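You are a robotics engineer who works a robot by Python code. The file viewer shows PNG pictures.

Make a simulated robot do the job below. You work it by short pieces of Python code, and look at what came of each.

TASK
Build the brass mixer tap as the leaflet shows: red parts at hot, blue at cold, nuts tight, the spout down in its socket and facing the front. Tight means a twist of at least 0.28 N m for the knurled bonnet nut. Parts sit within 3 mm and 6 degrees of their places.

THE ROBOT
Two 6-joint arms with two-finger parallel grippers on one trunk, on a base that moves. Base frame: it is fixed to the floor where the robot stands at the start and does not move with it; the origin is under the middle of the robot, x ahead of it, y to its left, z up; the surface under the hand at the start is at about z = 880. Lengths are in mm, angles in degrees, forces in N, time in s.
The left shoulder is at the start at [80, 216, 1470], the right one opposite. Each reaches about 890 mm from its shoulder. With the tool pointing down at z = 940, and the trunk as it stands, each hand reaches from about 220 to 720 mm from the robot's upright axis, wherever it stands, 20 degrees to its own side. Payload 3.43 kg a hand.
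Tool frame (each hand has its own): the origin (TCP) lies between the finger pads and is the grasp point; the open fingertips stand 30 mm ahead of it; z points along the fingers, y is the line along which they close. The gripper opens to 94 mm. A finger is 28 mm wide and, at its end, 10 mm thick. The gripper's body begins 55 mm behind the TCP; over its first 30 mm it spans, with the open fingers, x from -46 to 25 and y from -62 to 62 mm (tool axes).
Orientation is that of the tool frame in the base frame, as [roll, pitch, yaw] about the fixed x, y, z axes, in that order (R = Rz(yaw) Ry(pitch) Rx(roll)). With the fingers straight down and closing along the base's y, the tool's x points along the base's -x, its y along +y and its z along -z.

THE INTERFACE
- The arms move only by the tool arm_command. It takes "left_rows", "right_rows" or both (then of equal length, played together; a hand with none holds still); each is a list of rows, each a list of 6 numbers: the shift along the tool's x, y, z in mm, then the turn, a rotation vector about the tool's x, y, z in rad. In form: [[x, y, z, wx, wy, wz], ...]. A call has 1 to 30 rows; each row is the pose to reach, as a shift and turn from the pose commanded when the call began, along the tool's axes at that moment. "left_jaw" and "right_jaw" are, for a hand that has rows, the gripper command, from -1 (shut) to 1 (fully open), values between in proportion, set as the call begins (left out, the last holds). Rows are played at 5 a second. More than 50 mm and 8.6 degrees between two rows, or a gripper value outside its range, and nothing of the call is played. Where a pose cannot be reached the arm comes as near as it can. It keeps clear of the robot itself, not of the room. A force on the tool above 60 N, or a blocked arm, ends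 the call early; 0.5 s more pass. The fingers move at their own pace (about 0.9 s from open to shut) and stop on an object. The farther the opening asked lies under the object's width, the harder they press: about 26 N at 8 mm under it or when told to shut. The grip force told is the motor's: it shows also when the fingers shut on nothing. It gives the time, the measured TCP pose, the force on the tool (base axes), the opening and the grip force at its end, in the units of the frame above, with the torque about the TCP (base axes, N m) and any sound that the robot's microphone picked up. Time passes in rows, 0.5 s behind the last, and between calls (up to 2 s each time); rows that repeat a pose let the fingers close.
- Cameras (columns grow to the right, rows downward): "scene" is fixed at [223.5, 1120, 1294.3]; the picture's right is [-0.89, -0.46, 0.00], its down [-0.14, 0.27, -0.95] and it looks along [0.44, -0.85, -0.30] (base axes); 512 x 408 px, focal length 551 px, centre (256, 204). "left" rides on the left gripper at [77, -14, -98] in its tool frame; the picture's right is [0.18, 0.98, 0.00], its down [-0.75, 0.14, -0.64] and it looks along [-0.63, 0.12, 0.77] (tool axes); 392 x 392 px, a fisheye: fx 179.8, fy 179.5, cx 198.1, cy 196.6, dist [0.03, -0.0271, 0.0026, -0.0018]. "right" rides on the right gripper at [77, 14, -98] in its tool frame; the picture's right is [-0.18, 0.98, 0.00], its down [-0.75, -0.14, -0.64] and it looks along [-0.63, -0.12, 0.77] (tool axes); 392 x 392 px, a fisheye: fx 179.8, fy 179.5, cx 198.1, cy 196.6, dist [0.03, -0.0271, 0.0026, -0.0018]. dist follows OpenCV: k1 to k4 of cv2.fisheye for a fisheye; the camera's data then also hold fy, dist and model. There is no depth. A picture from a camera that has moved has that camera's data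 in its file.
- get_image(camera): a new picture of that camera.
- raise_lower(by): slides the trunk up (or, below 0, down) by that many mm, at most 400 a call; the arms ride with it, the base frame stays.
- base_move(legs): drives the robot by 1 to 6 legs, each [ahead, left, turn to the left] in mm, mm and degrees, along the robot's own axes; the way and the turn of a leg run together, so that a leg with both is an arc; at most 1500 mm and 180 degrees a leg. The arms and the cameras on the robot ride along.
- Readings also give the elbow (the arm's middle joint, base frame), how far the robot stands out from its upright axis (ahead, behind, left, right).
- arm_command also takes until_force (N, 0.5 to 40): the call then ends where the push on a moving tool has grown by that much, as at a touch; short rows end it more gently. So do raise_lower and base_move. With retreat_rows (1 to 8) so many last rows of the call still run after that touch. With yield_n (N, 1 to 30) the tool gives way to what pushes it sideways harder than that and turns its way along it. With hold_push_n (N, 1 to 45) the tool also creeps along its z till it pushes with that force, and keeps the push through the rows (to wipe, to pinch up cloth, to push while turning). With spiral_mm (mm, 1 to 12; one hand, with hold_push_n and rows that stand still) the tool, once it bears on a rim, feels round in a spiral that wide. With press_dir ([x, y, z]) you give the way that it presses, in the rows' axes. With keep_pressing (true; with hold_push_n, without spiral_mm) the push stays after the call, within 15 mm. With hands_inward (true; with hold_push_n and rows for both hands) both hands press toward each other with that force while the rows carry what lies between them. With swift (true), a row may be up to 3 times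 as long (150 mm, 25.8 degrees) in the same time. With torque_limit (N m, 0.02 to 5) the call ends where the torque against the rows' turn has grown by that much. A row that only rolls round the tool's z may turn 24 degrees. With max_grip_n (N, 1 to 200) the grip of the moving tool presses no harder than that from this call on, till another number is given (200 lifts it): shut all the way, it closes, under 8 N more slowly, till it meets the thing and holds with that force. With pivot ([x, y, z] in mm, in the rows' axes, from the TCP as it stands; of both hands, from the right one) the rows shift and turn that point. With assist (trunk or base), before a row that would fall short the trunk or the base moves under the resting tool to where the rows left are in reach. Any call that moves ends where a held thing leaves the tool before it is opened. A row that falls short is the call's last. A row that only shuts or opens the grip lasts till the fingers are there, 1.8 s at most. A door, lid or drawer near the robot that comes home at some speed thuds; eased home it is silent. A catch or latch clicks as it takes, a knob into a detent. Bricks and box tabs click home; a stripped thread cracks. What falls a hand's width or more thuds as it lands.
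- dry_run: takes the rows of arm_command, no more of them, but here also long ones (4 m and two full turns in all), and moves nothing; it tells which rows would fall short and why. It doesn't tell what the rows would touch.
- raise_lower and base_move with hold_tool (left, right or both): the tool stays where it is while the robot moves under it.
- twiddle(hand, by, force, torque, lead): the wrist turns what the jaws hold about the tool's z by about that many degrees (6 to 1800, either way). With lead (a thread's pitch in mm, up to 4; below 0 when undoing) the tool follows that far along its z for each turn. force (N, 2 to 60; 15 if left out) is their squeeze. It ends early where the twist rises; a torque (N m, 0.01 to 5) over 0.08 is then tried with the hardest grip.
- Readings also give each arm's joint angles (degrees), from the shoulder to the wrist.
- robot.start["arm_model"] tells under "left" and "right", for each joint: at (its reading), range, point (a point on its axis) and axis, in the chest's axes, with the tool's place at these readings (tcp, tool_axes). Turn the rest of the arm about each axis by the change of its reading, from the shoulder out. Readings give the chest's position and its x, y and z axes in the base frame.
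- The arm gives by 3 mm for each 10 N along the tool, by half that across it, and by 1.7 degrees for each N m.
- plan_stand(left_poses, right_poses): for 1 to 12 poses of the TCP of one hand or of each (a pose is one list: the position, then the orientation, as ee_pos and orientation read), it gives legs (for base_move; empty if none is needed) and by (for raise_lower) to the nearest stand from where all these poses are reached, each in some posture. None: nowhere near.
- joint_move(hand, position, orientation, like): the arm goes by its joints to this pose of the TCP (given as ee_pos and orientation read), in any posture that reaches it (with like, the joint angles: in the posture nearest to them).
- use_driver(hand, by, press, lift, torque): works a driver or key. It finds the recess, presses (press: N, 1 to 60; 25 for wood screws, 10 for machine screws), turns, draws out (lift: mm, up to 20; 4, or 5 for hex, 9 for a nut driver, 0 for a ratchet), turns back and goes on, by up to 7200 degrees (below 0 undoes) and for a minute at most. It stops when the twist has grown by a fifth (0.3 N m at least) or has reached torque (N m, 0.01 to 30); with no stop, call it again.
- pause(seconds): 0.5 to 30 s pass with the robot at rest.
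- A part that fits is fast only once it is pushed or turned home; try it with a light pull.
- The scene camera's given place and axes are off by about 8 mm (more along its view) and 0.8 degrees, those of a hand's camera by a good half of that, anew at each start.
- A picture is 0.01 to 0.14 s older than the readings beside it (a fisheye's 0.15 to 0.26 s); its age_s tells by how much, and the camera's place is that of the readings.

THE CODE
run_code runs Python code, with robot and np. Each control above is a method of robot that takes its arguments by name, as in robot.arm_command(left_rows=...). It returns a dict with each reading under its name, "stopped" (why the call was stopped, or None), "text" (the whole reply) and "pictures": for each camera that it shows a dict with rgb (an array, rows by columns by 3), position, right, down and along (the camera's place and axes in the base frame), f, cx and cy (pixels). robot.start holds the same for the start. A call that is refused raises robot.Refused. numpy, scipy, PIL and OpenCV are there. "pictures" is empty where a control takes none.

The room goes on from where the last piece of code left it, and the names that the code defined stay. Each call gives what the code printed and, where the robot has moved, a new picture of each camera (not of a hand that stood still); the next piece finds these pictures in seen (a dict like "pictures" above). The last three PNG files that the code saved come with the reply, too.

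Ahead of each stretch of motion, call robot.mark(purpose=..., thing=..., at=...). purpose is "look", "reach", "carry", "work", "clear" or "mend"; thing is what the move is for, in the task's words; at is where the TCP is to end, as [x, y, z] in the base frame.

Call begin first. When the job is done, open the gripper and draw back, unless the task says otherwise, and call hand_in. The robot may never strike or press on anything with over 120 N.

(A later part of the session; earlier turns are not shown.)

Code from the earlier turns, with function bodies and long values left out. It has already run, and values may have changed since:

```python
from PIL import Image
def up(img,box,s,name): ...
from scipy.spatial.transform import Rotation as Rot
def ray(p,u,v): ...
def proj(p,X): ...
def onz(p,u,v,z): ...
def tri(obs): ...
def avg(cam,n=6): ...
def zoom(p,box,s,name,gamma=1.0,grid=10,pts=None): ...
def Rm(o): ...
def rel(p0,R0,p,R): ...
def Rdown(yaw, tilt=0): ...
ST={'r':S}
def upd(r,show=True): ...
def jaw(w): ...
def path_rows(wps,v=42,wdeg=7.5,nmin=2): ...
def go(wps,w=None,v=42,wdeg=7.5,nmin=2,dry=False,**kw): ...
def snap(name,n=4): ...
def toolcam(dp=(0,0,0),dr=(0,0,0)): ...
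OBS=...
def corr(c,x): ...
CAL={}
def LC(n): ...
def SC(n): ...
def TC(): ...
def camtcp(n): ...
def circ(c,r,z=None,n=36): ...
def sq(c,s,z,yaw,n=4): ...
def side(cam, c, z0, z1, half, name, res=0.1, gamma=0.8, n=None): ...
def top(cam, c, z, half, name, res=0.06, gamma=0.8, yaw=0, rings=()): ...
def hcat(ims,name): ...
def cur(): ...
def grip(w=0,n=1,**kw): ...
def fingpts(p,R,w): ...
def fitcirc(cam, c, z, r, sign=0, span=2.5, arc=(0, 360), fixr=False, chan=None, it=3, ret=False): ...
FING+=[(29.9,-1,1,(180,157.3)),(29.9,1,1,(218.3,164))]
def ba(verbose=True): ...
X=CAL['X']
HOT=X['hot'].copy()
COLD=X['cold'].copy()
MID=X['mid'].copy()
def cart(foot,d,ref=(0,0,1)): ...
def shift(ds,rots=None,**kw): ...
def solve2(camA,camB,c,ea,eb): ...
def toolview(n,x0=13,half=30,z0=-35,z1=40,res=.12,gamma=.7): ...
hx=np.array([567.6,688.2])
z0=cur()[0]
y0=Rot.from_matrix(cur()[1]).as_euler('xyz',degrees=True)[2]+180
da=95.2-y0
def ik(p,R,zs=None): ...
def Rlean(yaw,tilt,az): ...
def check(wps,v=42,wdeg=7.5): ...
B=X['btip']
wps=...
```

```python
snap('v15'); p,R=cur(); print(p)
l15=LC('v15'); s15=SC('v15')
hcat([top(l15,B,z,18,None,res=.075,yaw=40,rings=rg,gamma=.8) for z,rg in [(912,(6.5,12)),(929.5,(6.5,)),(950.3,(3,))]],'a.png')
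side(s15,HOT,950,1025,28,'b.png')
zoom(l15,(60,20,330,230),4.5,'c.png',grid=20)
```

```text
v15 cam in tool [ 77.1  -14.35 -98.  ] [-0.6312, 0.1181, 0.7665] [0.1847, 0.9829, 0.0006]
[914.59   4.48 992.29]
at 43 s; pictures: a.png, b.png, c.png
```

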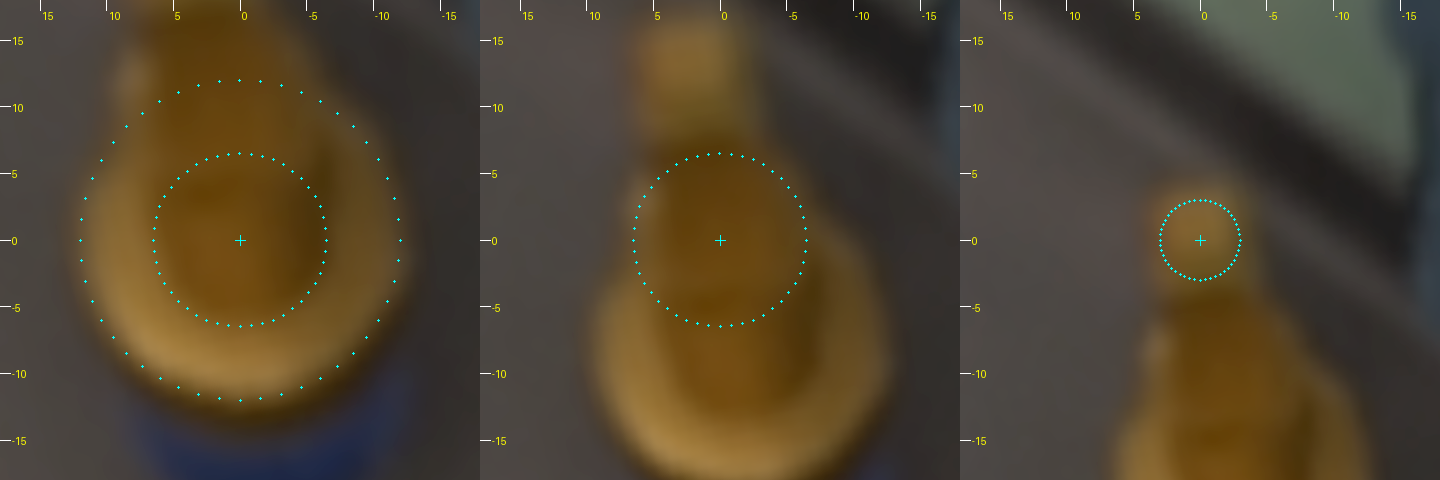

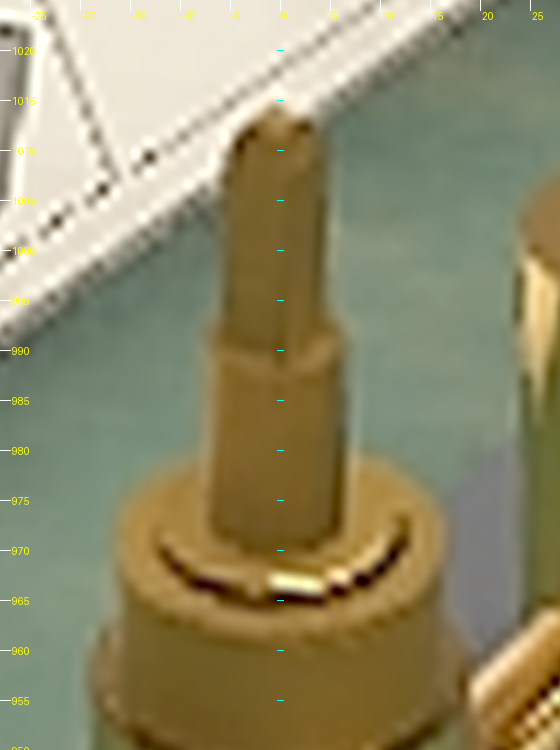

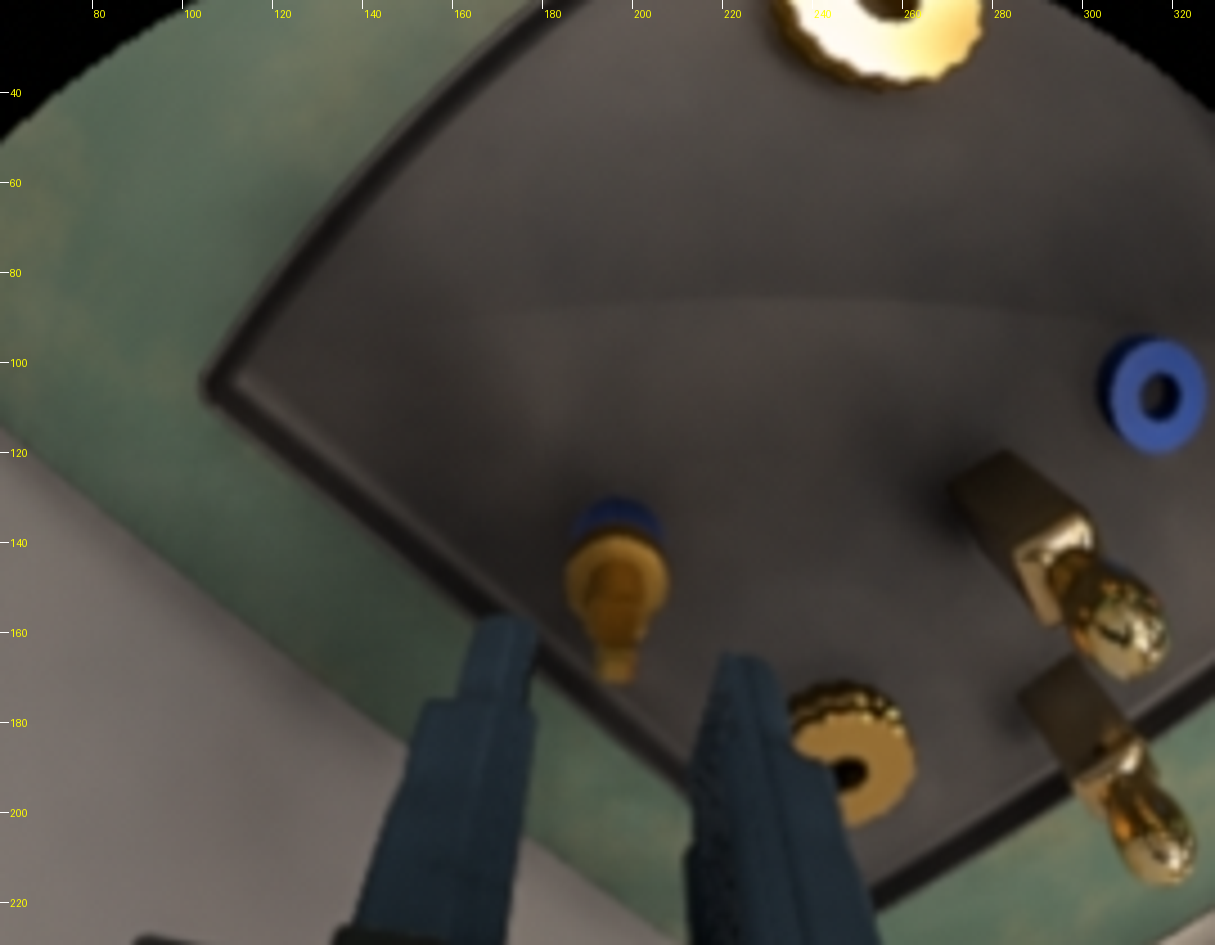

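```python
upd(robot.raise_lower(by=-46))
print(cur()[0])
grip(0)
snap('v16'); print(cur()[0])
assert 10<ST['r']['left_grip_width']<15
robot.mark(purpose='carry',thing='blue cartridge',at=[COLD[0],COLD[1],1005])
upd(robot.raise_lower(by=125))
```

```text
t 44.1 stop None p [914.3, 5.9, 949.0] o [180.0, 0.3, -140.0] F [-0.4, -0.1, -0.2] T [0.02, -0.03, 0.0] w 31.4 0.1 q [27.9, 58.4, 0.0, 41.4, -0.3, -99.7, 51.4] chest [79.7, 16.3, 1292.9]
[913.68   5.83 948.43]
t 44.9 stop None p [914.5, 5.9, 948.5] o [179.9, 0.3, -140.0] F [-0.4, -0.5, -0.8] T [0.04, 0.03, 0.01] w 12.9 26.2 q [27.9, 58.3, 0.0, 41.5, -0.3, -99.7, 51.4] chest [80.6, 16.5, 1293.5]
   left_mean force : [0.05, -0.02, -0.29]
   right_mean force : [-0.02, 0.25, 0.28]
   left joints allow a turn about the tool's z of : [220.0, -120.0]
v16 cam in tool [ 77.13 -13.92 -97.86] [-0.6312, 0.1189, 0.7664] [0.1855, 0.9826, 0.0002]
[913.89   5.82 947.93]
t 47.0 stop None p [915.6, 6.0, 1071.1] o [179.9, 0.3, -140.0] F [-0.5, 0.9, -0.7] T [-0.01, 0.01, 0.01] w 12.9 25.9 q [27.9, 58.4, 0.0, 41.3, -0.3, -99.5, 51.4] chest [82.4, 15.5, 1418.3]
at 47 s; pictures: scene, right, left
```

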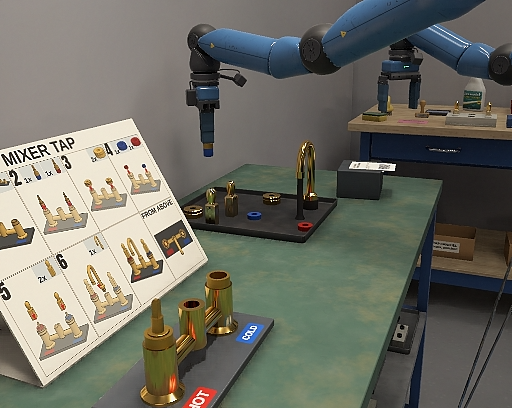

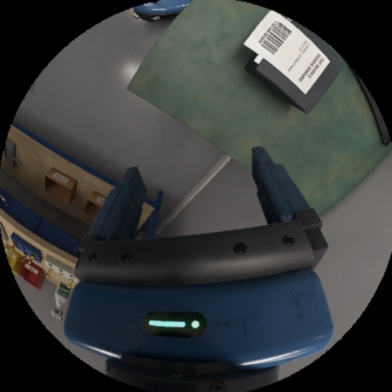

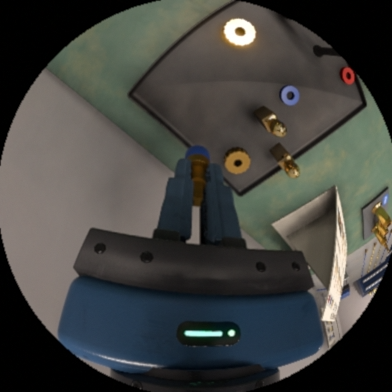

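```python
snap('v17'); p,R=cur(); print(p)
ax=proj(TC(),np.vstack([circ([0,0],11.8,66),circ([0,0],11.8,34)]))
ims=[]
for n in ['v16','v17']:
    zoom(LC(n),(160,125,235,215),8,'a.png',gamma=.7,pts=ax); ims.append(Image.open('a.png').copy())
hcat(ims,'a.png')
side(SC('v17'),p,p[2]-80,p[2]+5,30,'b.png')
cx=np.array([582.7,527.0])
wps=[([830,130,1066],Rlean(27,13,0)),([725,310,1058],Rlean(17,21,22)),([*cx,1049],Rdown(2))]
check(wps,v=34)
```

```text
v17 cam in tool [ 77.24 -13.96 -98.04] [-0.6302, 0.1186, 0.7674] [0.1847, 0.9828, -0.0003]
[ 914.76    5.51 1071.24]
[ 905.89   17.83 1070.73] {'d': 647, 'q1': 29, 'q6': 103, 'elz': 1234}
[ 888.33   42.59 1069.71] {'d': 618, 'q1': 31, 'q6': 107, 'elz': 1198}
[ 869.37   70.05 1068.56] {'d': 587, 'q1': 33, 'q6': 109, 'elz': 1169}
[ 850.82   97.76 1067.38] {'d': 557, 'q1': 36, 'q6': 110, 'elz': 1146}
[ 832.71  125.72 1066.18] {'d': 530, 'q1': 39, 'q6': 110, 'elz': 1128}
[ 815.2   154.05 1064.95] {'d': 510, 'q1': 41, 'q6': 110, 'elz': 1116}
[ 798.31  182.79 1063.67] {'d': 493, 'q1': 44, 'q6': 111, 'elz': 1106}
[ 781.8   211.79 1062.37] {'d': 478, 'q1': 48, 'q6': 111, 'elz': 1098}
[ 765.41  240.87 1061.05] {'d': 465, 'q1': 51, 'q6': 110, 'elz': 1092}
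[ 748.88  269.86 1059.76] {'d': 453, 'q1': 55, 'q6': 109, 'elz': 1086}
[ 731.96  298.59 1058.49] {'d': 443, 'q1': 59, 'q6': 108, 'elz': 1081}
[ 714.49  326.96 1057.27] {'d': 441, 'q1': 64, 'q6': 109, 'elz': 1081}
[ 696.78  355.19 1056.07] {'d': 446, 'q1': 69, 'q6': 112, 'elz': 1083}
[ 678.87  383.31 1054.88] {'d': 454, 'q1': 73, 'q6': 114, 'elz': 1087}
[ 660.75  411.31 1053.71] {'d': 464, 'q1': 77, 'q6': 117, 'elz': 1091}
[ 642.43  439.18 1052.56] {'d': 476, 'q1': 81, 'q6': 119, 'elz': 1096}
[ 623.89  466.93 1051.42] {'d': 489, 'q1': 85, 'q6': 120, 'elz': 1102}
[ 605.14  494.54 1050.3 ] {'d': 504, 'q1': 88, 'q6': 121, 'elz': 1109}
[ 589.64  517.03 1049.4 ] {'d': 518, 'q1': 91, 'q6': 121, 'elz': 1116}
[ 582.7  527.  1049. ] {'d': 524, 'q1': 92, 'q6': 122, 'elz': 1119}
left hand would fall short: row 15, 16, 17, 18, 19, 20 (row 15: joint 5 at its end (1 is at the shoulder); short by 23.0 mm and 2.0 degrees; the last pose is in reach with the trunk moved by 50.0 mm; with assist the robot looks for a place from which the rows are in reach)
at 47 s; pictures: scene, a.png, b.png
```

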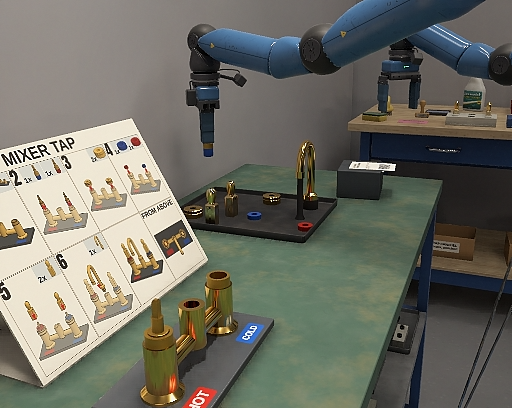

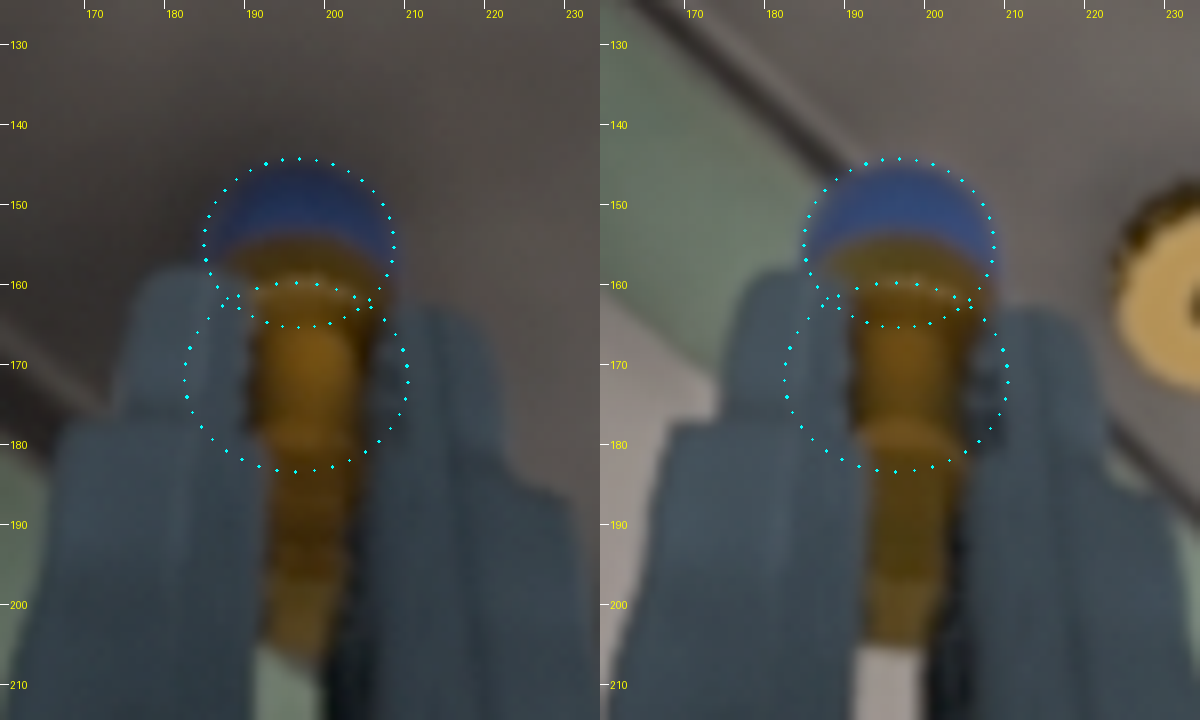

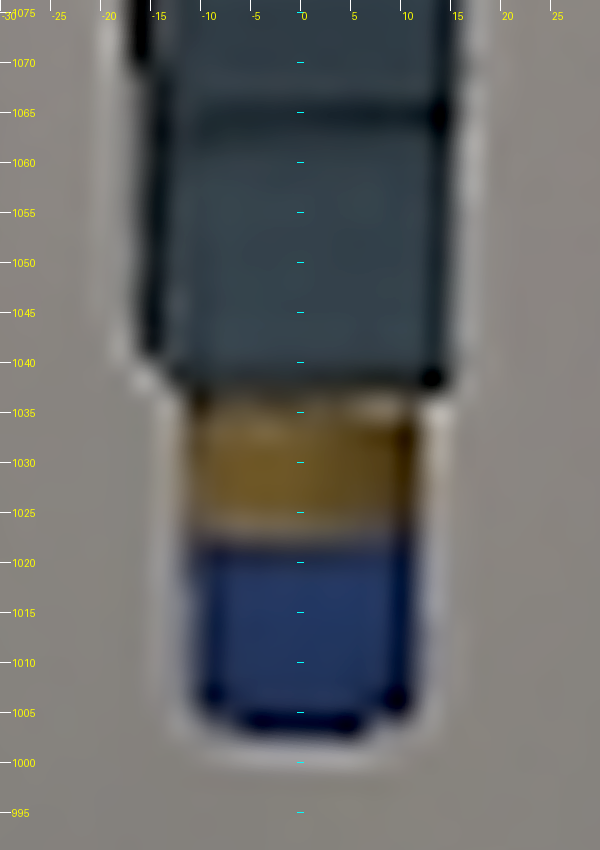

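```python
upd(robot.raise_lower(by=65))
wps=[([725,310,1078],Rlean(17,12,22)),([*cx,1050],Rdown(2))]
go(wps,v=34)
```

```text
t 48.4 stop None p [914.8, 5.8, 1137.0] o [179.9, 0.3, -140.0] F [0.0, 0.3, -0.1] T [-0.03, 0.01, 0.01] w 12.9 26.1 q [27.9, 58.4, 0.0, 41.3, -0.3, -99.6, 51.4] chest [79.9, 16.0, 1482.8]
t 52.9 stop None p [580.8, 528.9, 1050.4] o [179.8, 0.2, -177.8] F [-0.2, 0.0, -0.8] T [0.02, 0.0, 0.04] w 12.9 25.6 q [91.9, 25.4, 0.0, 86.5, 0.1, -111.7, -50.4] chest [79.6, 16.1, 1482.8]
   left joints allow a turn about the tool's z of : [120.0, -220.0]
at 53 s; pictures: scene, right, left
```

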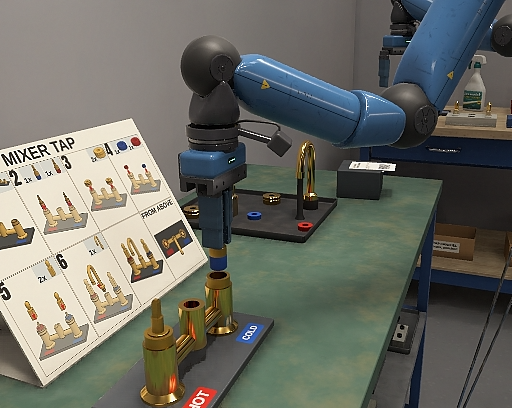

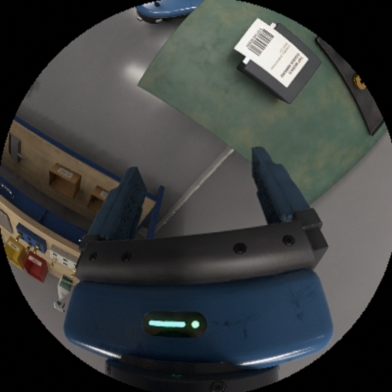

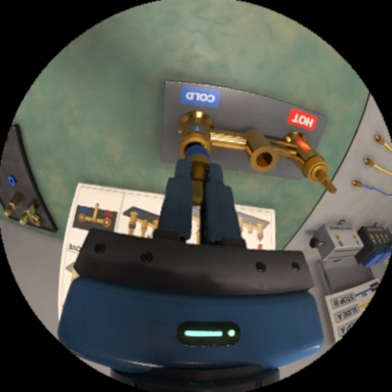

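```python
snap('v18'); p,R=cur(); print(p,p+R@[0,0,67])
l18=LC('v18'); s18=SC('v18')
side(s18,COLD,950,1035,30,'a.png')
hcat([top(l18,cx,z,25,None,res=.09,yaw=0,rings=rg,gamma=.8) for z,rg in [(972,(12.3,16.3)),(p[2]-66,(11.8,))]],'b.png')
```

```text
v18 cam in tool [ 76.64 -14.36 -97.87] [-0.631, 0.1184, 0.7667] [0.1845, 0.9828, 0.0]
[ 582.28  527.51 1049.87] [582.52 527.78 982.87]
at 53 s; pictures: a.png, b.png
```

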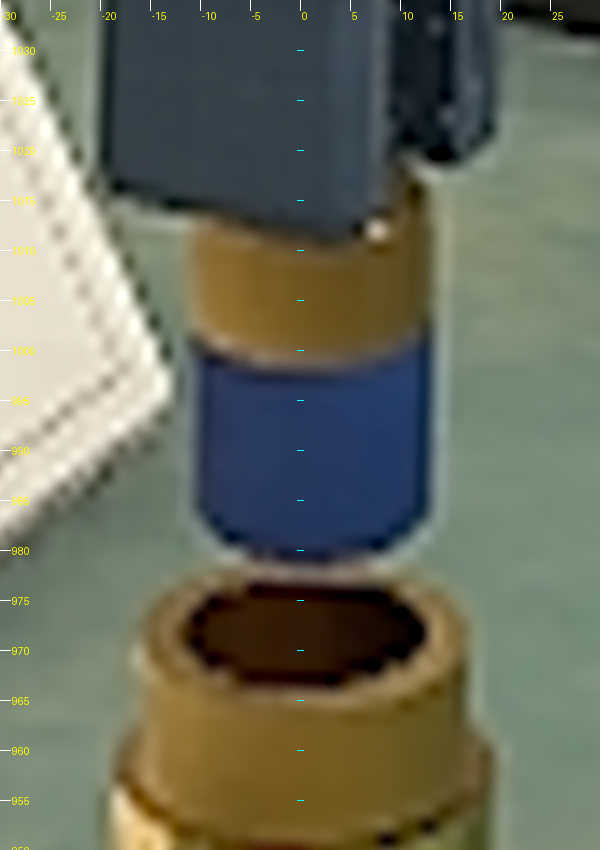

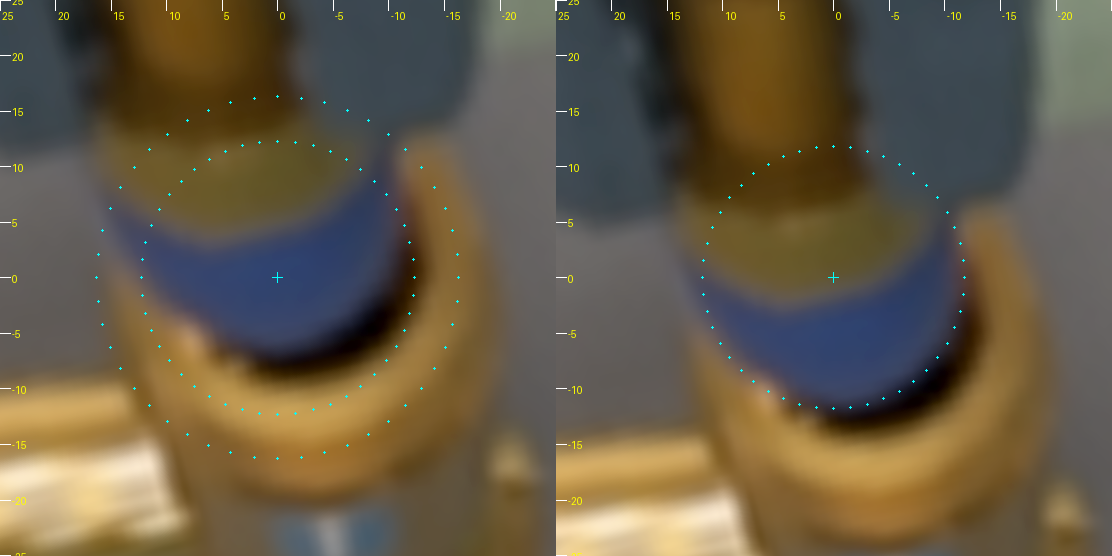

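```python
print('bore',fitcirc(l18,[585.7,526],972,12.3,sign=1,arc=(165,290),fixr=True,span=2))
print('outer',fitcirc(l18,[585.7,526],972,16.3,sign=-1,arc=(110,290),fixr=True,span=1.5,chan=(1,0,-.5)))
print('foot',fitcirc(l18,cx,984,11.8,sign=-1,arc=(115,270),fixr=True,span=2,chan=(-.2,0,1)))
print('mid',fitcirc(l18,MID,967,10,sign=1), fitcirc(l18,MID,967,17.2,sign=0,arc=(-40,130)))
print('mid14',fitcirc(LC('v14'),MID,967,17.2,sign=0))
hcat([side(l18,cx,900,1010,28,None,res=.12),top(l18,MID,967,25,None,res=.09,rings=(10,17.2))],'a.png')
```

```text
bore (array([585.24, 525.81, 972.  ]), 12.3, 0.08, 25)
outer (array([584.51, 525.29, 972.  ]), 16.3, 0.22, 36)
foot (array([582.66, 527.24, 984.  ]), 11.8, 0.19, 31)
mid (array([577.27, 605.28, 967.  ]), np.float64(9.76), 0.1, 72) (array([576.94, 605.26, 967.  ]), np.float64(17.23), 0.11, 34)
mid14 (array([573.45, 606.38, 967.  ]), np.float64(17.24), 0.1, 65)
at 53 s; pictures: a.png
```

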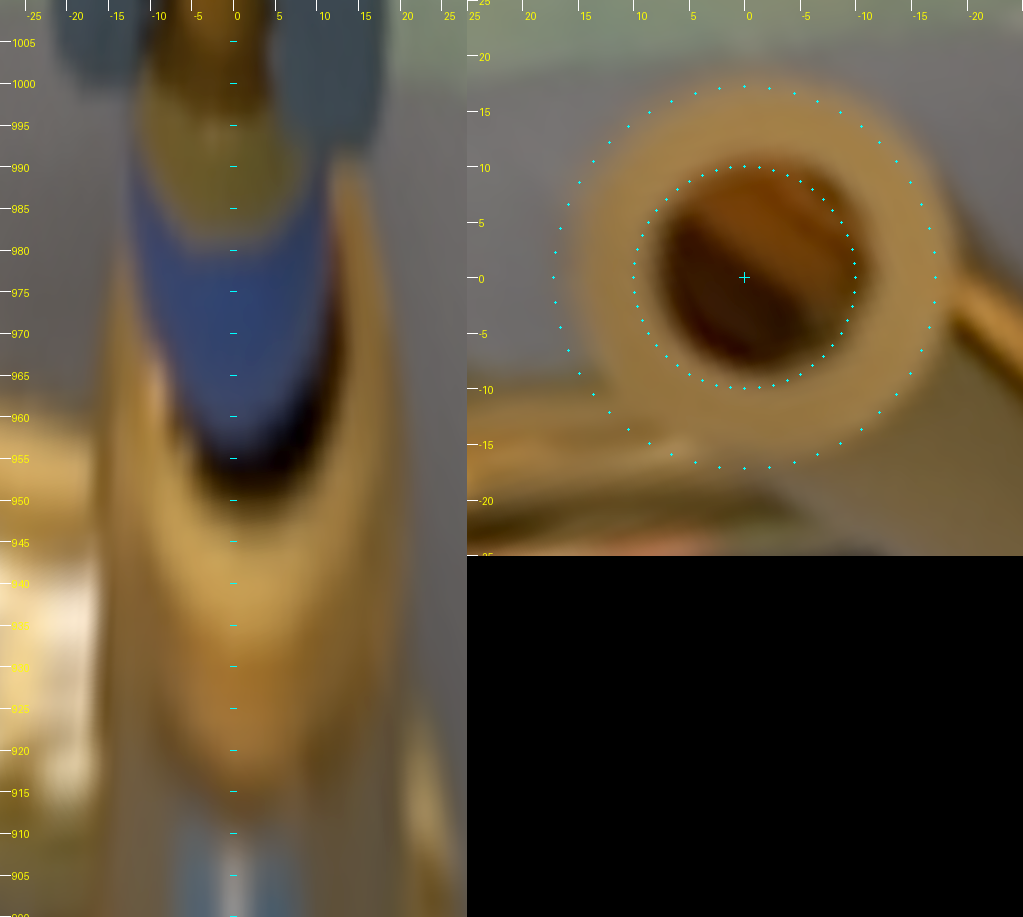

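```python
dxy=[2.0,-1.7]
shift([[*dxy,-z] for z in (4,8,11,13,16,20,25,30,35,39,42,45,48)],until_force=8)
p,R=cur(); print(p,p+R@[0,0,67])
```

```text
t 56.3 stop stopped in row 13 (left hand): the force on the tool changed by as much as was asked; the commanded pose now lies on the row's line, as far along as the tool got p [585.1, 526.3, 1009.9] o [179.8, 0.3, -177.8] F [-0.7, 1.5, 0.8] T [0.03, -0.02, 0.01] w 12.9 26.3 q [91.6, 24.0, 0.0, 81.2, 0.1, -104.8, -50.1] chest [80.9, 16.3, 1482.7]
   left joints allow a turn about the tool's z of : [120.0, -220.0]
   stopped in row 13 (left hand) : the force on the tool changed by as much as was asked; the commanded pose now lies on the row's line, as far along as the tool got
[ 584.54  526.13 1008.85] [584.81 526.43 941.85]
at 56 s; pictures: scene, left
```

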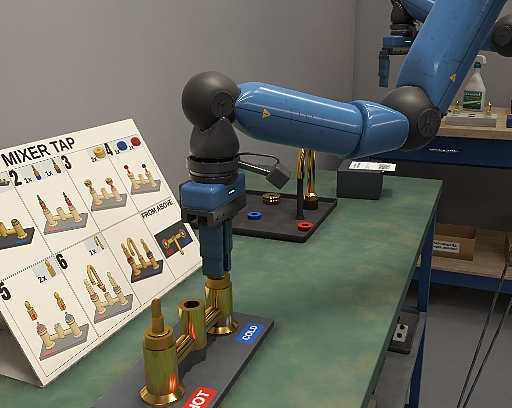

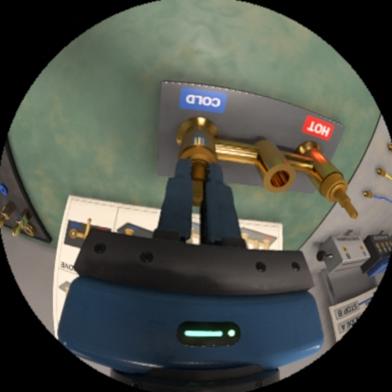

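```python
snap('v19'); p,R=cur(); print(p,Rot.from_matrix(R).as_euler('xyz',degrees=True))
side(SC('v19'),COLD,950,1025,30,'a.png')
hcat([top(LC('v19'),p,z,12,None,res=.045,yaw=5.2,rings=rg,gamma=.6) for z,rg in [(991,(6.5,)),(1012,(3,))]],'b.png')
```

```text
v19 cam in tool [ 77.14 -14.04 -97.74] [-0.6301, 0.1187, 0.7676] [0.1845, 0.9829, -0.0005]
[ 584.54  526.13 1008.85] [ 179.76    0.24 -177.79]
at 56 s; pictures: a.png, b.png
```

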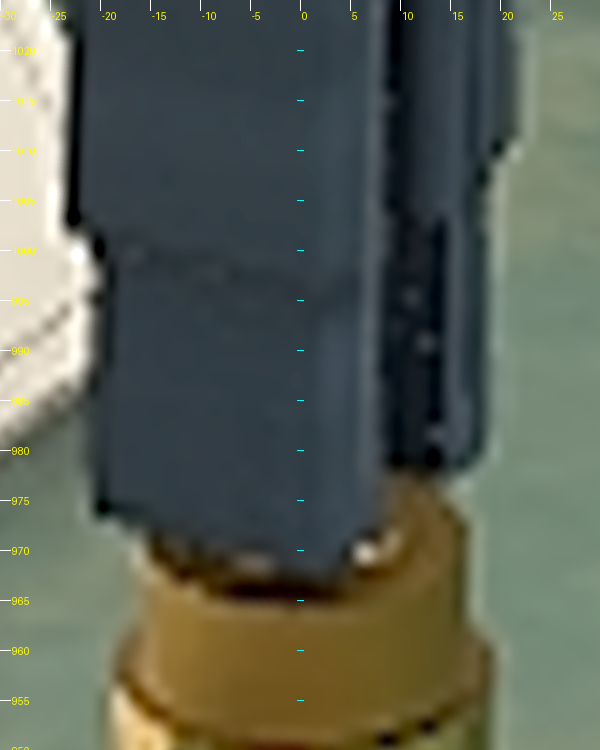

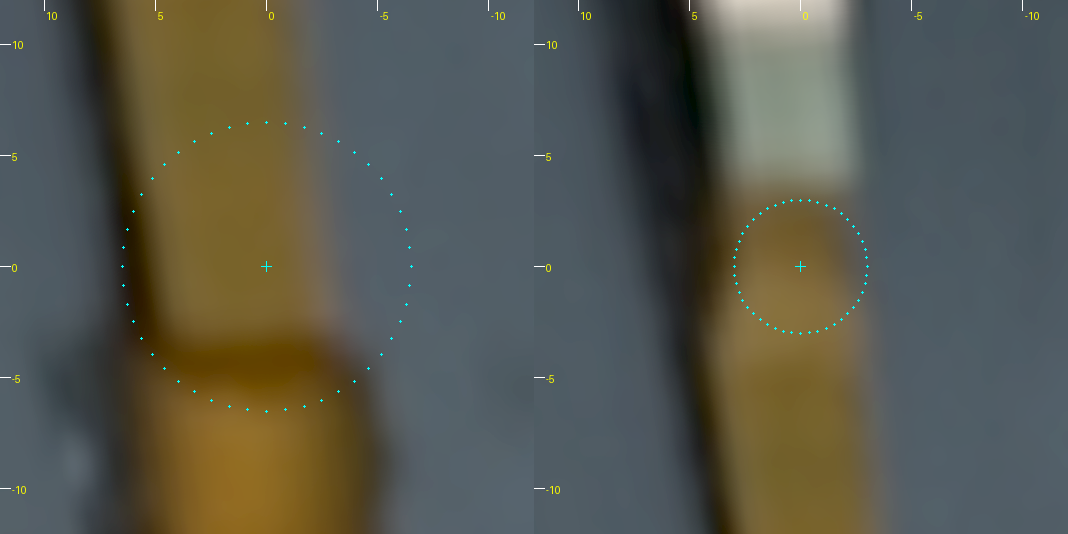

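```python
cx=cur()[0][:2].copy()
N1=X['nut1']
robot.mark(purpose='clear',thing='blue cartridge',at=[*cx,1052])
grip(64)
robot.mark(purpose='reach',thing='bonnet nut',at=[N1[0],N1[1],914])
wps=[([*cx,1052],Rdown(6)),([700,310,1062],Rlean(45,10,22)),([775,60,1040],Rdown(85)),([N1[0],N1[1],985],Rdown(95)),([N1[0],N1[1],948],Rdown(95))]
go(wps)
```

```text
t 57.2 stop None p [583.4, 526.2, 1008.6] o [180.0, 0.1, -177.8] F [-0.3, -0.2, 1.3] T [0.01, 0.03, -0.01] w 64.3 0.1 q [91.5, 23.9, 0.0, 81.1, -0.1, -104.9, -50.0] chest [81.0, 16.1, 1482.7]
   left_mean force : [-0.29, 0.52, 0.99]
   right_mean force : [-0.04, -0.07, 0.23]
   left joints allow a turn about the tool's z of : [120.0, -220.0]
t 62.2 stop None p [775.8, -72.2, 947.1] o [180.0, 0.1, -85.4] F [0.8, -0.2, 0.6] T [-0.02, -0.02, 0.01] w 64.3 0.1 q [17.0, 31.5, 0.0, 57.9, 0.0, -89.3, 116.9] chest [80.9, 16.1, 1482.7]
   left joints allow a turn about the tool's z of : [290.0, -50.0]
at 62 s; pictures: scene, left
```

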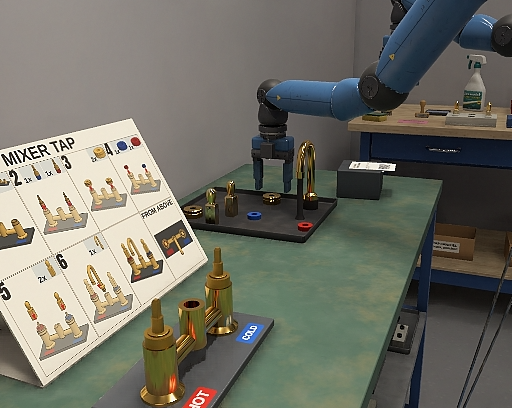

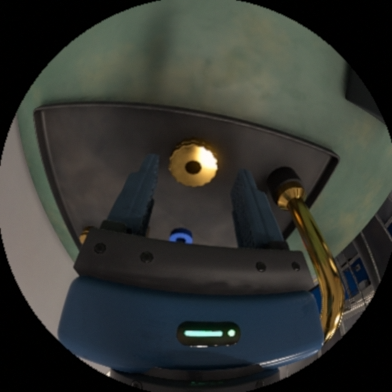

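```python
snap('v20'); p,R=camtcp('v20'); print(p)
lc=LC('v20'); sc_=SC('v20')
print(fitcirc(lc,N1,900,7,sign=1)); print(fitcirc(lc,N1,900,21.5,sign=-1,arc=(30,160)))
hcat([top(lc,N1,900,45,None,res=.12,yaw=95,rings=(7,22)),side(sc_,COLD,950,1025,28,None)],'a.png')
zoom(sc_,(235,100,330,215),8,'b.png',pts=proj(sc_,fingpts(p,R,64)))
```

```text
v20 cam in tool [ 76.81 -14.25 -97.81] [-0.6298, 0.1181, 0.7677] [0.1847, 0.9828, 0.0003]
[776.94 -71.28 946.02]
(array([779.86, -68.37, 900.  ]), np.float64(7.22), 0.1, 72)
(array([779.09, -67.72, 900.  ]), np.float64(20.54), 0.36, 26)
at 62 s; pictures: a.png, b.png
```

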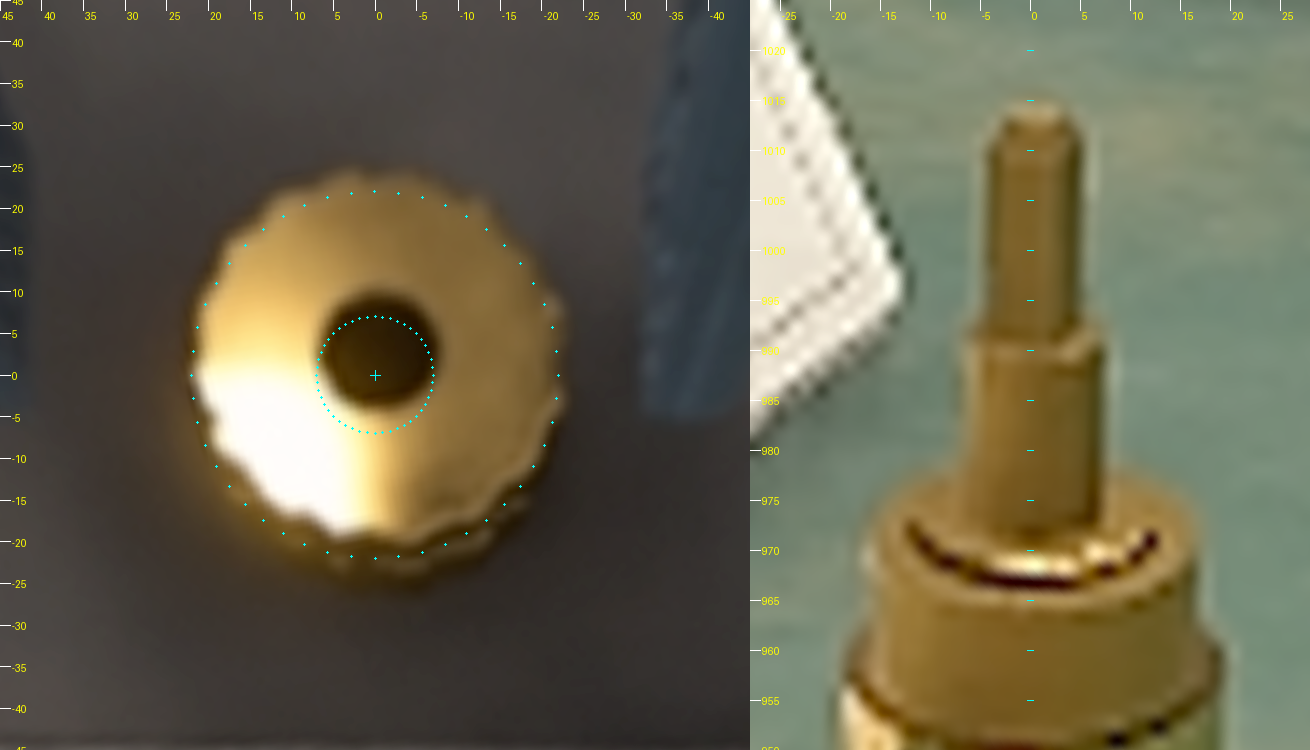

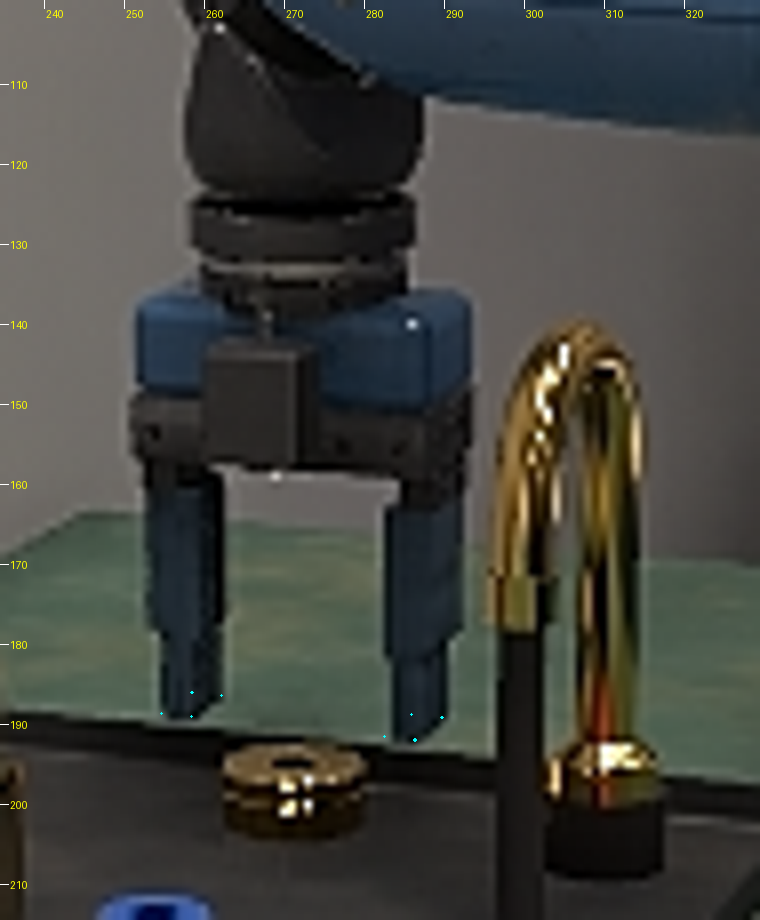

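```python
def addobs(v,n,r=7,sign=1,arc=(0,360)):
    cam=LC(v); uv=proj(cam,X[n])
    if np.hypot(uv[0]-198,uv[1]-196.6)>185: print(v,n,'edge'); return
    c_,r_,e,k=fitcirc(cam,X[n],X[n][2],r,sign=sign,span=4,it=4,arc=arc); ok=abs(r_-r)<.7 and e<.2
    print(v,n,c_-X[n],r_,e,k,ok)
    if ok: OBS[n][v]=tuple(proj(cam,c_))
for v,ns in {'v6':['nut1','nut2','bring'],'v7c':['rring','bring','nut1'],'v8':['rring','bring'],'v15':['nut1','nut2','bring'],'v17':['nut1','nut2','bring','rring'],'v20':['nut1']}.items():
    for n in ns: addobs(v,n)
addobs('v13','mid',17.25,0);addobs('v18','mid',9.9);addobs('v19','mid',9.9)
OBS['cold']['v18']=tuple(proj(LC('v18'),[584.9,525.6,972]))
OBS['btip']['v15']=tuple(proj(LC('v15'),[B[0]+.2,B[1]+.2,950.3]))
FING=[(w+1.4,a,b,uv) for w,a,b,uv in FING]
OLD=dict(CAL); ba(); X=CAL['X']
```

```text
v6 nut1 [ 1.2  -0.23  0.  ] 6.87 0.11 72 True
v6 nut2 [ 0.42 -0.93  0.  ] 6.67 0.1 72 True
v6 bring [ 1.29 -0.49  0.  ] 7.08 0.09 72 True
v7c rring edge
v7c bring [ 1.39 -1.27  0.  ] 6.46 0.18 72 True
v7c nut1 [ 1.8  -1.96  0.  ] 6.07 0.18 72 False
v8 rring edge
v8 bring [-1.8  3.6  0. ] 6.56 0.2 72 False
v15 nut1 edge
v15 nut2 [0.41 0.23 0.  ] 6.5 0.12 65 True
v15 bring [0.72 0.37 0.  ] 7.04 0.09 72 True
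v17 nut1 [-0.18  1.    0.  ] 6.98 0.11 72 True
v17 nut2 [0.37 0.31 0.  ] 6.56 0.1 72 True
v17 bring [0.43 0.96 0.  ] 6.87 0.12 72 True
v17 rring edge
v20 nut1 [0.15 2.8  0.  ] 7.21 0.1 72 True
v13 mid [-1.52  0.21  0.  ] 17.37 0.09 65 True
v18 mid [ 1.1  -1.74  0.  ] 9.76 0.1 72 True
v19 mid [0.58 0.42 0.  ] 10.0 0.1 72 True
scene [ -0.4   -2.2  -14.08  -0.21   0.5    0.72] [1.06 1.25 2.1  0.07 0.06 0.14]
left [ 1.6  -3.47 -0.24  0.22 -0.13 -0.07] [0.32 0.5  0.62 0.12 0.08 0.06] in tool [3.06 1.05 2.05]
right [ 2.74  1.29  1.89 -0.1   0.1  -0.09] fing [ 0.45 -0.04]
hot [568.47 686.41 972.42] [0.59 0.72 0.86] {'s': [0.0, -0.0], 'v0': [-0.2, -0.1], 'v1': [0.2, 0.1]}
mid [575.51 606.72 967.94] [0.44 0.39 0.79] {'s': [0.2, -0.2], 'v0': [0.0, -0.1], 'v1': [-0.1, 0.1], 'v13': [-0.4, 0.2], 'v18': [0.8, -0.2], 'v19': [-0.1, -0.2]}
cold [583.76 526.42 972.57] [0.48 0.52 0.8 ] {'s': [-0.4, -0.1], 'v1': [-0.0, -0.3], 'v18': [0.1, -0.1]}
pfc [523.51 471.5  889.5 ] [0.54 0.48 0.99] {'s': [0.0, 0.2], 'v0': [-0.0, 0.8], 'v1': [0.1, -0.4]}
pfh [500.15 731.37 887.73] [1.01 1.91 1.83] {'v0': [0.4, 0.0], 'v1': [-0.4, -0.0]}
pbc [652.75 485.15 887.87] [0.95 0.67 1.47] {'v0': [-0.1, -0.0], 'v1': [0.1, 0.0]}
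lfb [736.17 308.13 882.45] [0.75 0.78 1.04] {'s': [0.2, 0.2], 'v1': [-0.1, 0.0], 'r': [0.2, 0.3]}
lft [ 886.79  315.48 1143.34] [1.16 0.8  0.97] {'s': [-0.1, -0.4], 'v1': [0.0, -0.2], 'r': [-0.1, -0.2]}
bring [766.46  52.35 891.8 ] [0.38 0.39 0.77] {'s': [-0.0, -0.0], 'r': [0.1, -0.0], 'v0': [-0.1, -0.2], 'v2': [-0.2, 0.1], 'v3': [-0.2, 0.2], 'v4': [0.5, 0.1], 'v6': [0.0, -0.2], 'v7c': [0.1, -0.2], 'v15': [0.1, -0.0], 'v17': [-0.1, -0.1]}
rring [632.94  74.01 892.5 ] [0.92 0.95 1.23] {'r': [-0.1, -0.1], 'v0': [0.1, 0.1]}
rtip [854.19 -44.98 951.05] [0.51 0.32 0.98] {'s': [-0.1, 0.1], 'r': [-0.1, 0.2], 'v0': [-0.1, 0.1], 'v2': [0.2, 0.0], 'v3': [0.1, -0.2], 'v4': [-0.1, 0.1]}
btip [914.55   4.69 950.95] [0.51 0.39 0.98] {'s': [-0.1, 0.4], 'r': [-0.0, -0.2], 'v0': [-0.3, 0.6], 'v2': [0.1, -0.3], 'v3': [-0.3, 0.1], 'v15': [0.0, 0.1]}
nut1 [779.65 -70.53 902.15] [0.34 0.3  0.91] {'s': [-0.2, -0.4], 'r': [0.0, 0.1], 'v0': [0.1, 0.5], 'v2': [0.0, 0.1], 'v3': [0.3, 0.1], 'v4': [-0.1, -0.1], 'v6': [0.1, -0.3], 'v17': [-0.1, 0.1], 'v20': [0.2, -0.2]}
nut2 [903.   100.14 900.44] [0.44 0.58 0.99] {'s': [0.2, 0.3], 'v2': [-0.0, 0.0], 'v3': [-0.3, -0.0], 'v4': [0.1, 0.2], 'v6': [0.2, 0.1], 'v15': [0.0, -0.0], 'v17': [0.1, 0.0]}
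[[0.5, 0.0], [0.4, -0.2], [-0.7, -0.1], [-0.4, 0.4], [-0.4, 0.5], [0.1, 0.2]]
[[-0.2, -0.2], [0.0, 0.2], [-1.1, -0.3], [0.2, 0.4], [0.3, 0.2], [-0.3, 0.3], [0.3, 0.0], [0.6, -0.5], [0.5, -0.2], [0.0, -0.4], [0.5, -0.1]]
{'v0': [-0.06, 0.9, -0.07], 'v1': [-0.07, -0.29, -0.05], 'v13': [-0.88, 0.21, 0.05], 'v15': [0.12, 0.1, -0.04], 'v17': [-0.05, -0.04, 0.01], 'v18': [0.64, -0.22, -0.14], 'v19': [-0.13, -0.24, 0.04], 'v2': [0.09, -0.02, 0.08], 'v20': [0.23, -0.28, -0.03], 'v3': [-0.2, -0.03, 0.75], 'v4': [0.05, 0.8, -0.22], 'v6': [0.16, -0.15, -0.21], 'v7c': [0.04, -0.08, 0.0]}
at 62 s; pictures: none, as the robot has not moved
```

```python
c_,*rest=fitcirc(LC('v20'),[779.8,-69.5],901.5,7,sign=1); print(c_,rest)
go([([c_[0],c_[1],936],Rdown(95)),([c_[0],c_[1],915.3],Rdown(95))],v=12,w=58)
```

```text
[779.85 -69.46 901.5 ] [np.float64(7.17), 0.1, 72]
t 63.4 stop None p [780.9, -69.7, 917.5] o [180.0, 0.0, -84.9] F [0.4, 0.7, -0.5] T [0.02, -0.02, -0.02] w 57.8 0.0 q [17.4, 33.5, 0.0, 48.9, 0.0, -82.4, 117.1] chest [81.1, 16.1, 1482.8]
   left joints allow a turn about the tool's z of : [290.0, -50.0]
at 63 s; pictures: scene, left
```

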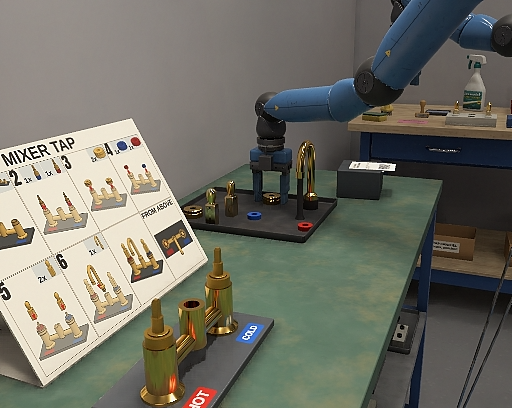

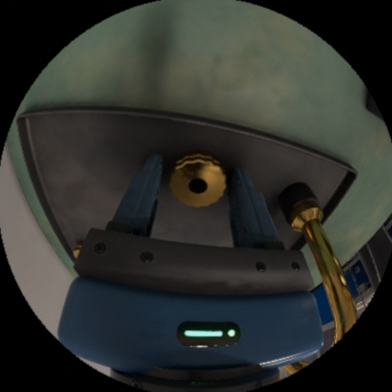

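```python
snap('v21'); p,R=camtcp('v21'); print(p,Rot.from_matrix(R).as_euler('xyz',degrees=True))
c_,*rest=fitcirc(LC('v21'),p,901.5,7,sign=1); print(c_,rest,R.T@(c_-p))
hcat([top(LC('v21'),p,901.5,40,None,res=.12,yaw=95,rings=(7,22)),side(SC('v21'),p,865,945,50,None,res=.12)],'a.png')
```

```text
v21 cam in tool [ 77.17 -14.12 -97.72] [-0.6299, 0.1184, 0.7676] [0.1846, 0.9829, -0.0001]
[781.52 -70.59 916.03] [179.96  -0.13 -84.88]
[780.33 -70.96 901.5 ] [np.float64(7.15), 0.1, 72] [ 0.22  1.21 14.53]
at 63 s; pictures: a.png
```

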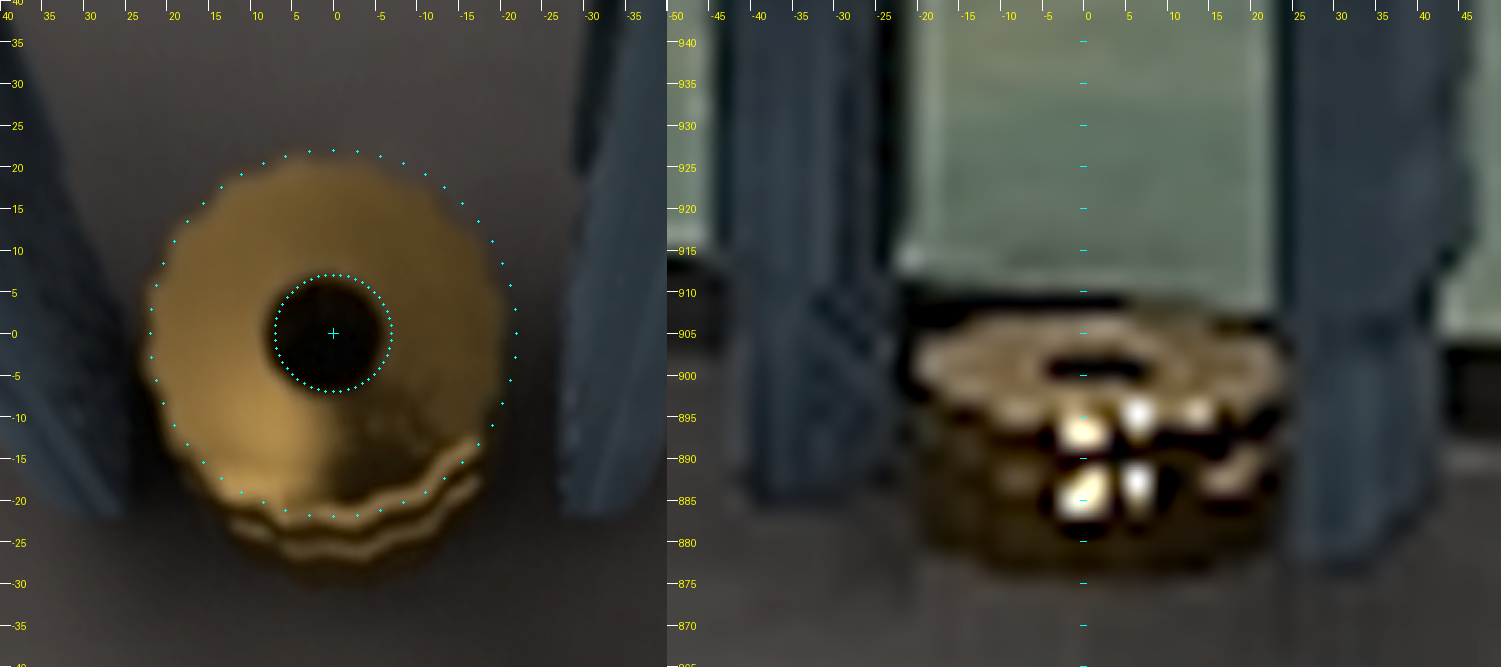

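```python
grip(0)
assert 38<ST['r']['left_grip_width']<47
p,R=cur()
hx=np.array([568.3,687.0])
robot.mark(purpose='carry',thing='bonnet nut',at=[*hx,1000])
wps=[([p[0],p[1],985],Rdown(95)),([775,60,1045],Rdown(88)),([705,310,1068],Rlean(65,8,22)),([622,560,1066],Rlean(45,2,50)),([*hx,1055],Rdown(35))]
go(wps,v=38)
```

```text
t 64.6 stop None p [780.9, -69.6, 917.6] o [-180.0, 0.0, -84.8] F [-0.9, 0.8, 1.1] T [0.01, 0.02, -0.02] w 43.5 25.7 q [17.4, 33.6, 0.0, 48.7, 0.0, -82.3, 117.1] chest [80.7, 16.3, 1482.8]
   left_mean force : [-0.12, -0.29, 0.38]
   right_mean force : [-0.05, -0.2, -0.03]
   left joints allow a turn about the tool's z of : [290.0, -50.0]
t 70.3 stop None p [567.6, 689.8, 1053.8] o [179.9, -0.1, -145.0] F [-0.7, 0.2, -1.2] T [-0.01, 0.02, 0.02] w 43.5 26.0 q [101.8, 51.9, 0.0, 39.5, -0.2, -91.4, -27.6] chest [81.2, 16.6, 1482.7]
   left joints allow a turn about the tool's z of : [140.0, -200.0]
at 70 s; pictures: scene, left
```

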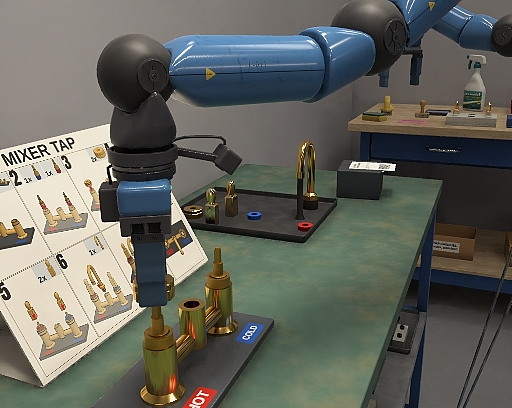

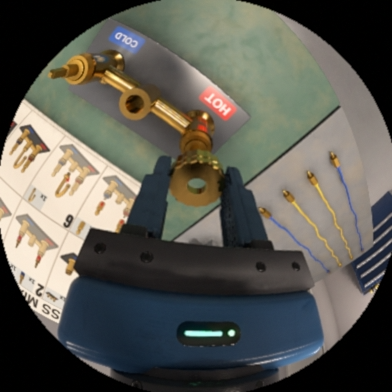

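```python
snap('v22'); p,R=camtcp('v22'); print(p,Rot.from_matrix(R).as_euler('xyz',degrees=True))
lc=LC('v22'); sc_=SC('v22')
c_,*rest=fitcirc(lc,p,p[2]-14.5,7,sign=1); print(c_,rest,R.T@(c_-p))
print('mid',fitcirc(lc,MID,968,17.25,sign=0),fitcirc(lc,MID,968,10,sign=1))
hcat([side(sc_,hx,950,1060,42,None,res=.12),top(lc,hx,972.5,35,None,res=.1,yaw=35,rings=(16.3,))],'a.png')
side(lc,hx,800,1060,40,'b.png',res=.2)
```

```text
v22 cam in tool [ 77.2  -14.34 -97.96] [-0.6308, 0.1187, 0.7667] [0.1838, 0.9829, -0.0009]
[ 567.7   687.93 1053.62] [ 179.73   -0.11 -145.07]
[ 567.8   688.26 1039.12] [np.float64(7.18), 0.11, 43] [-0.29  0.15 14.5 ]
mid (array([575.91, 606.87, 968.  ]), np.float64(17.18), 0.1, 71) (array([575.77, 606.78, 968.  ]), np.float64(9.91), 0.11, 72)
at 70 s; pictures: a.png, b.png
```

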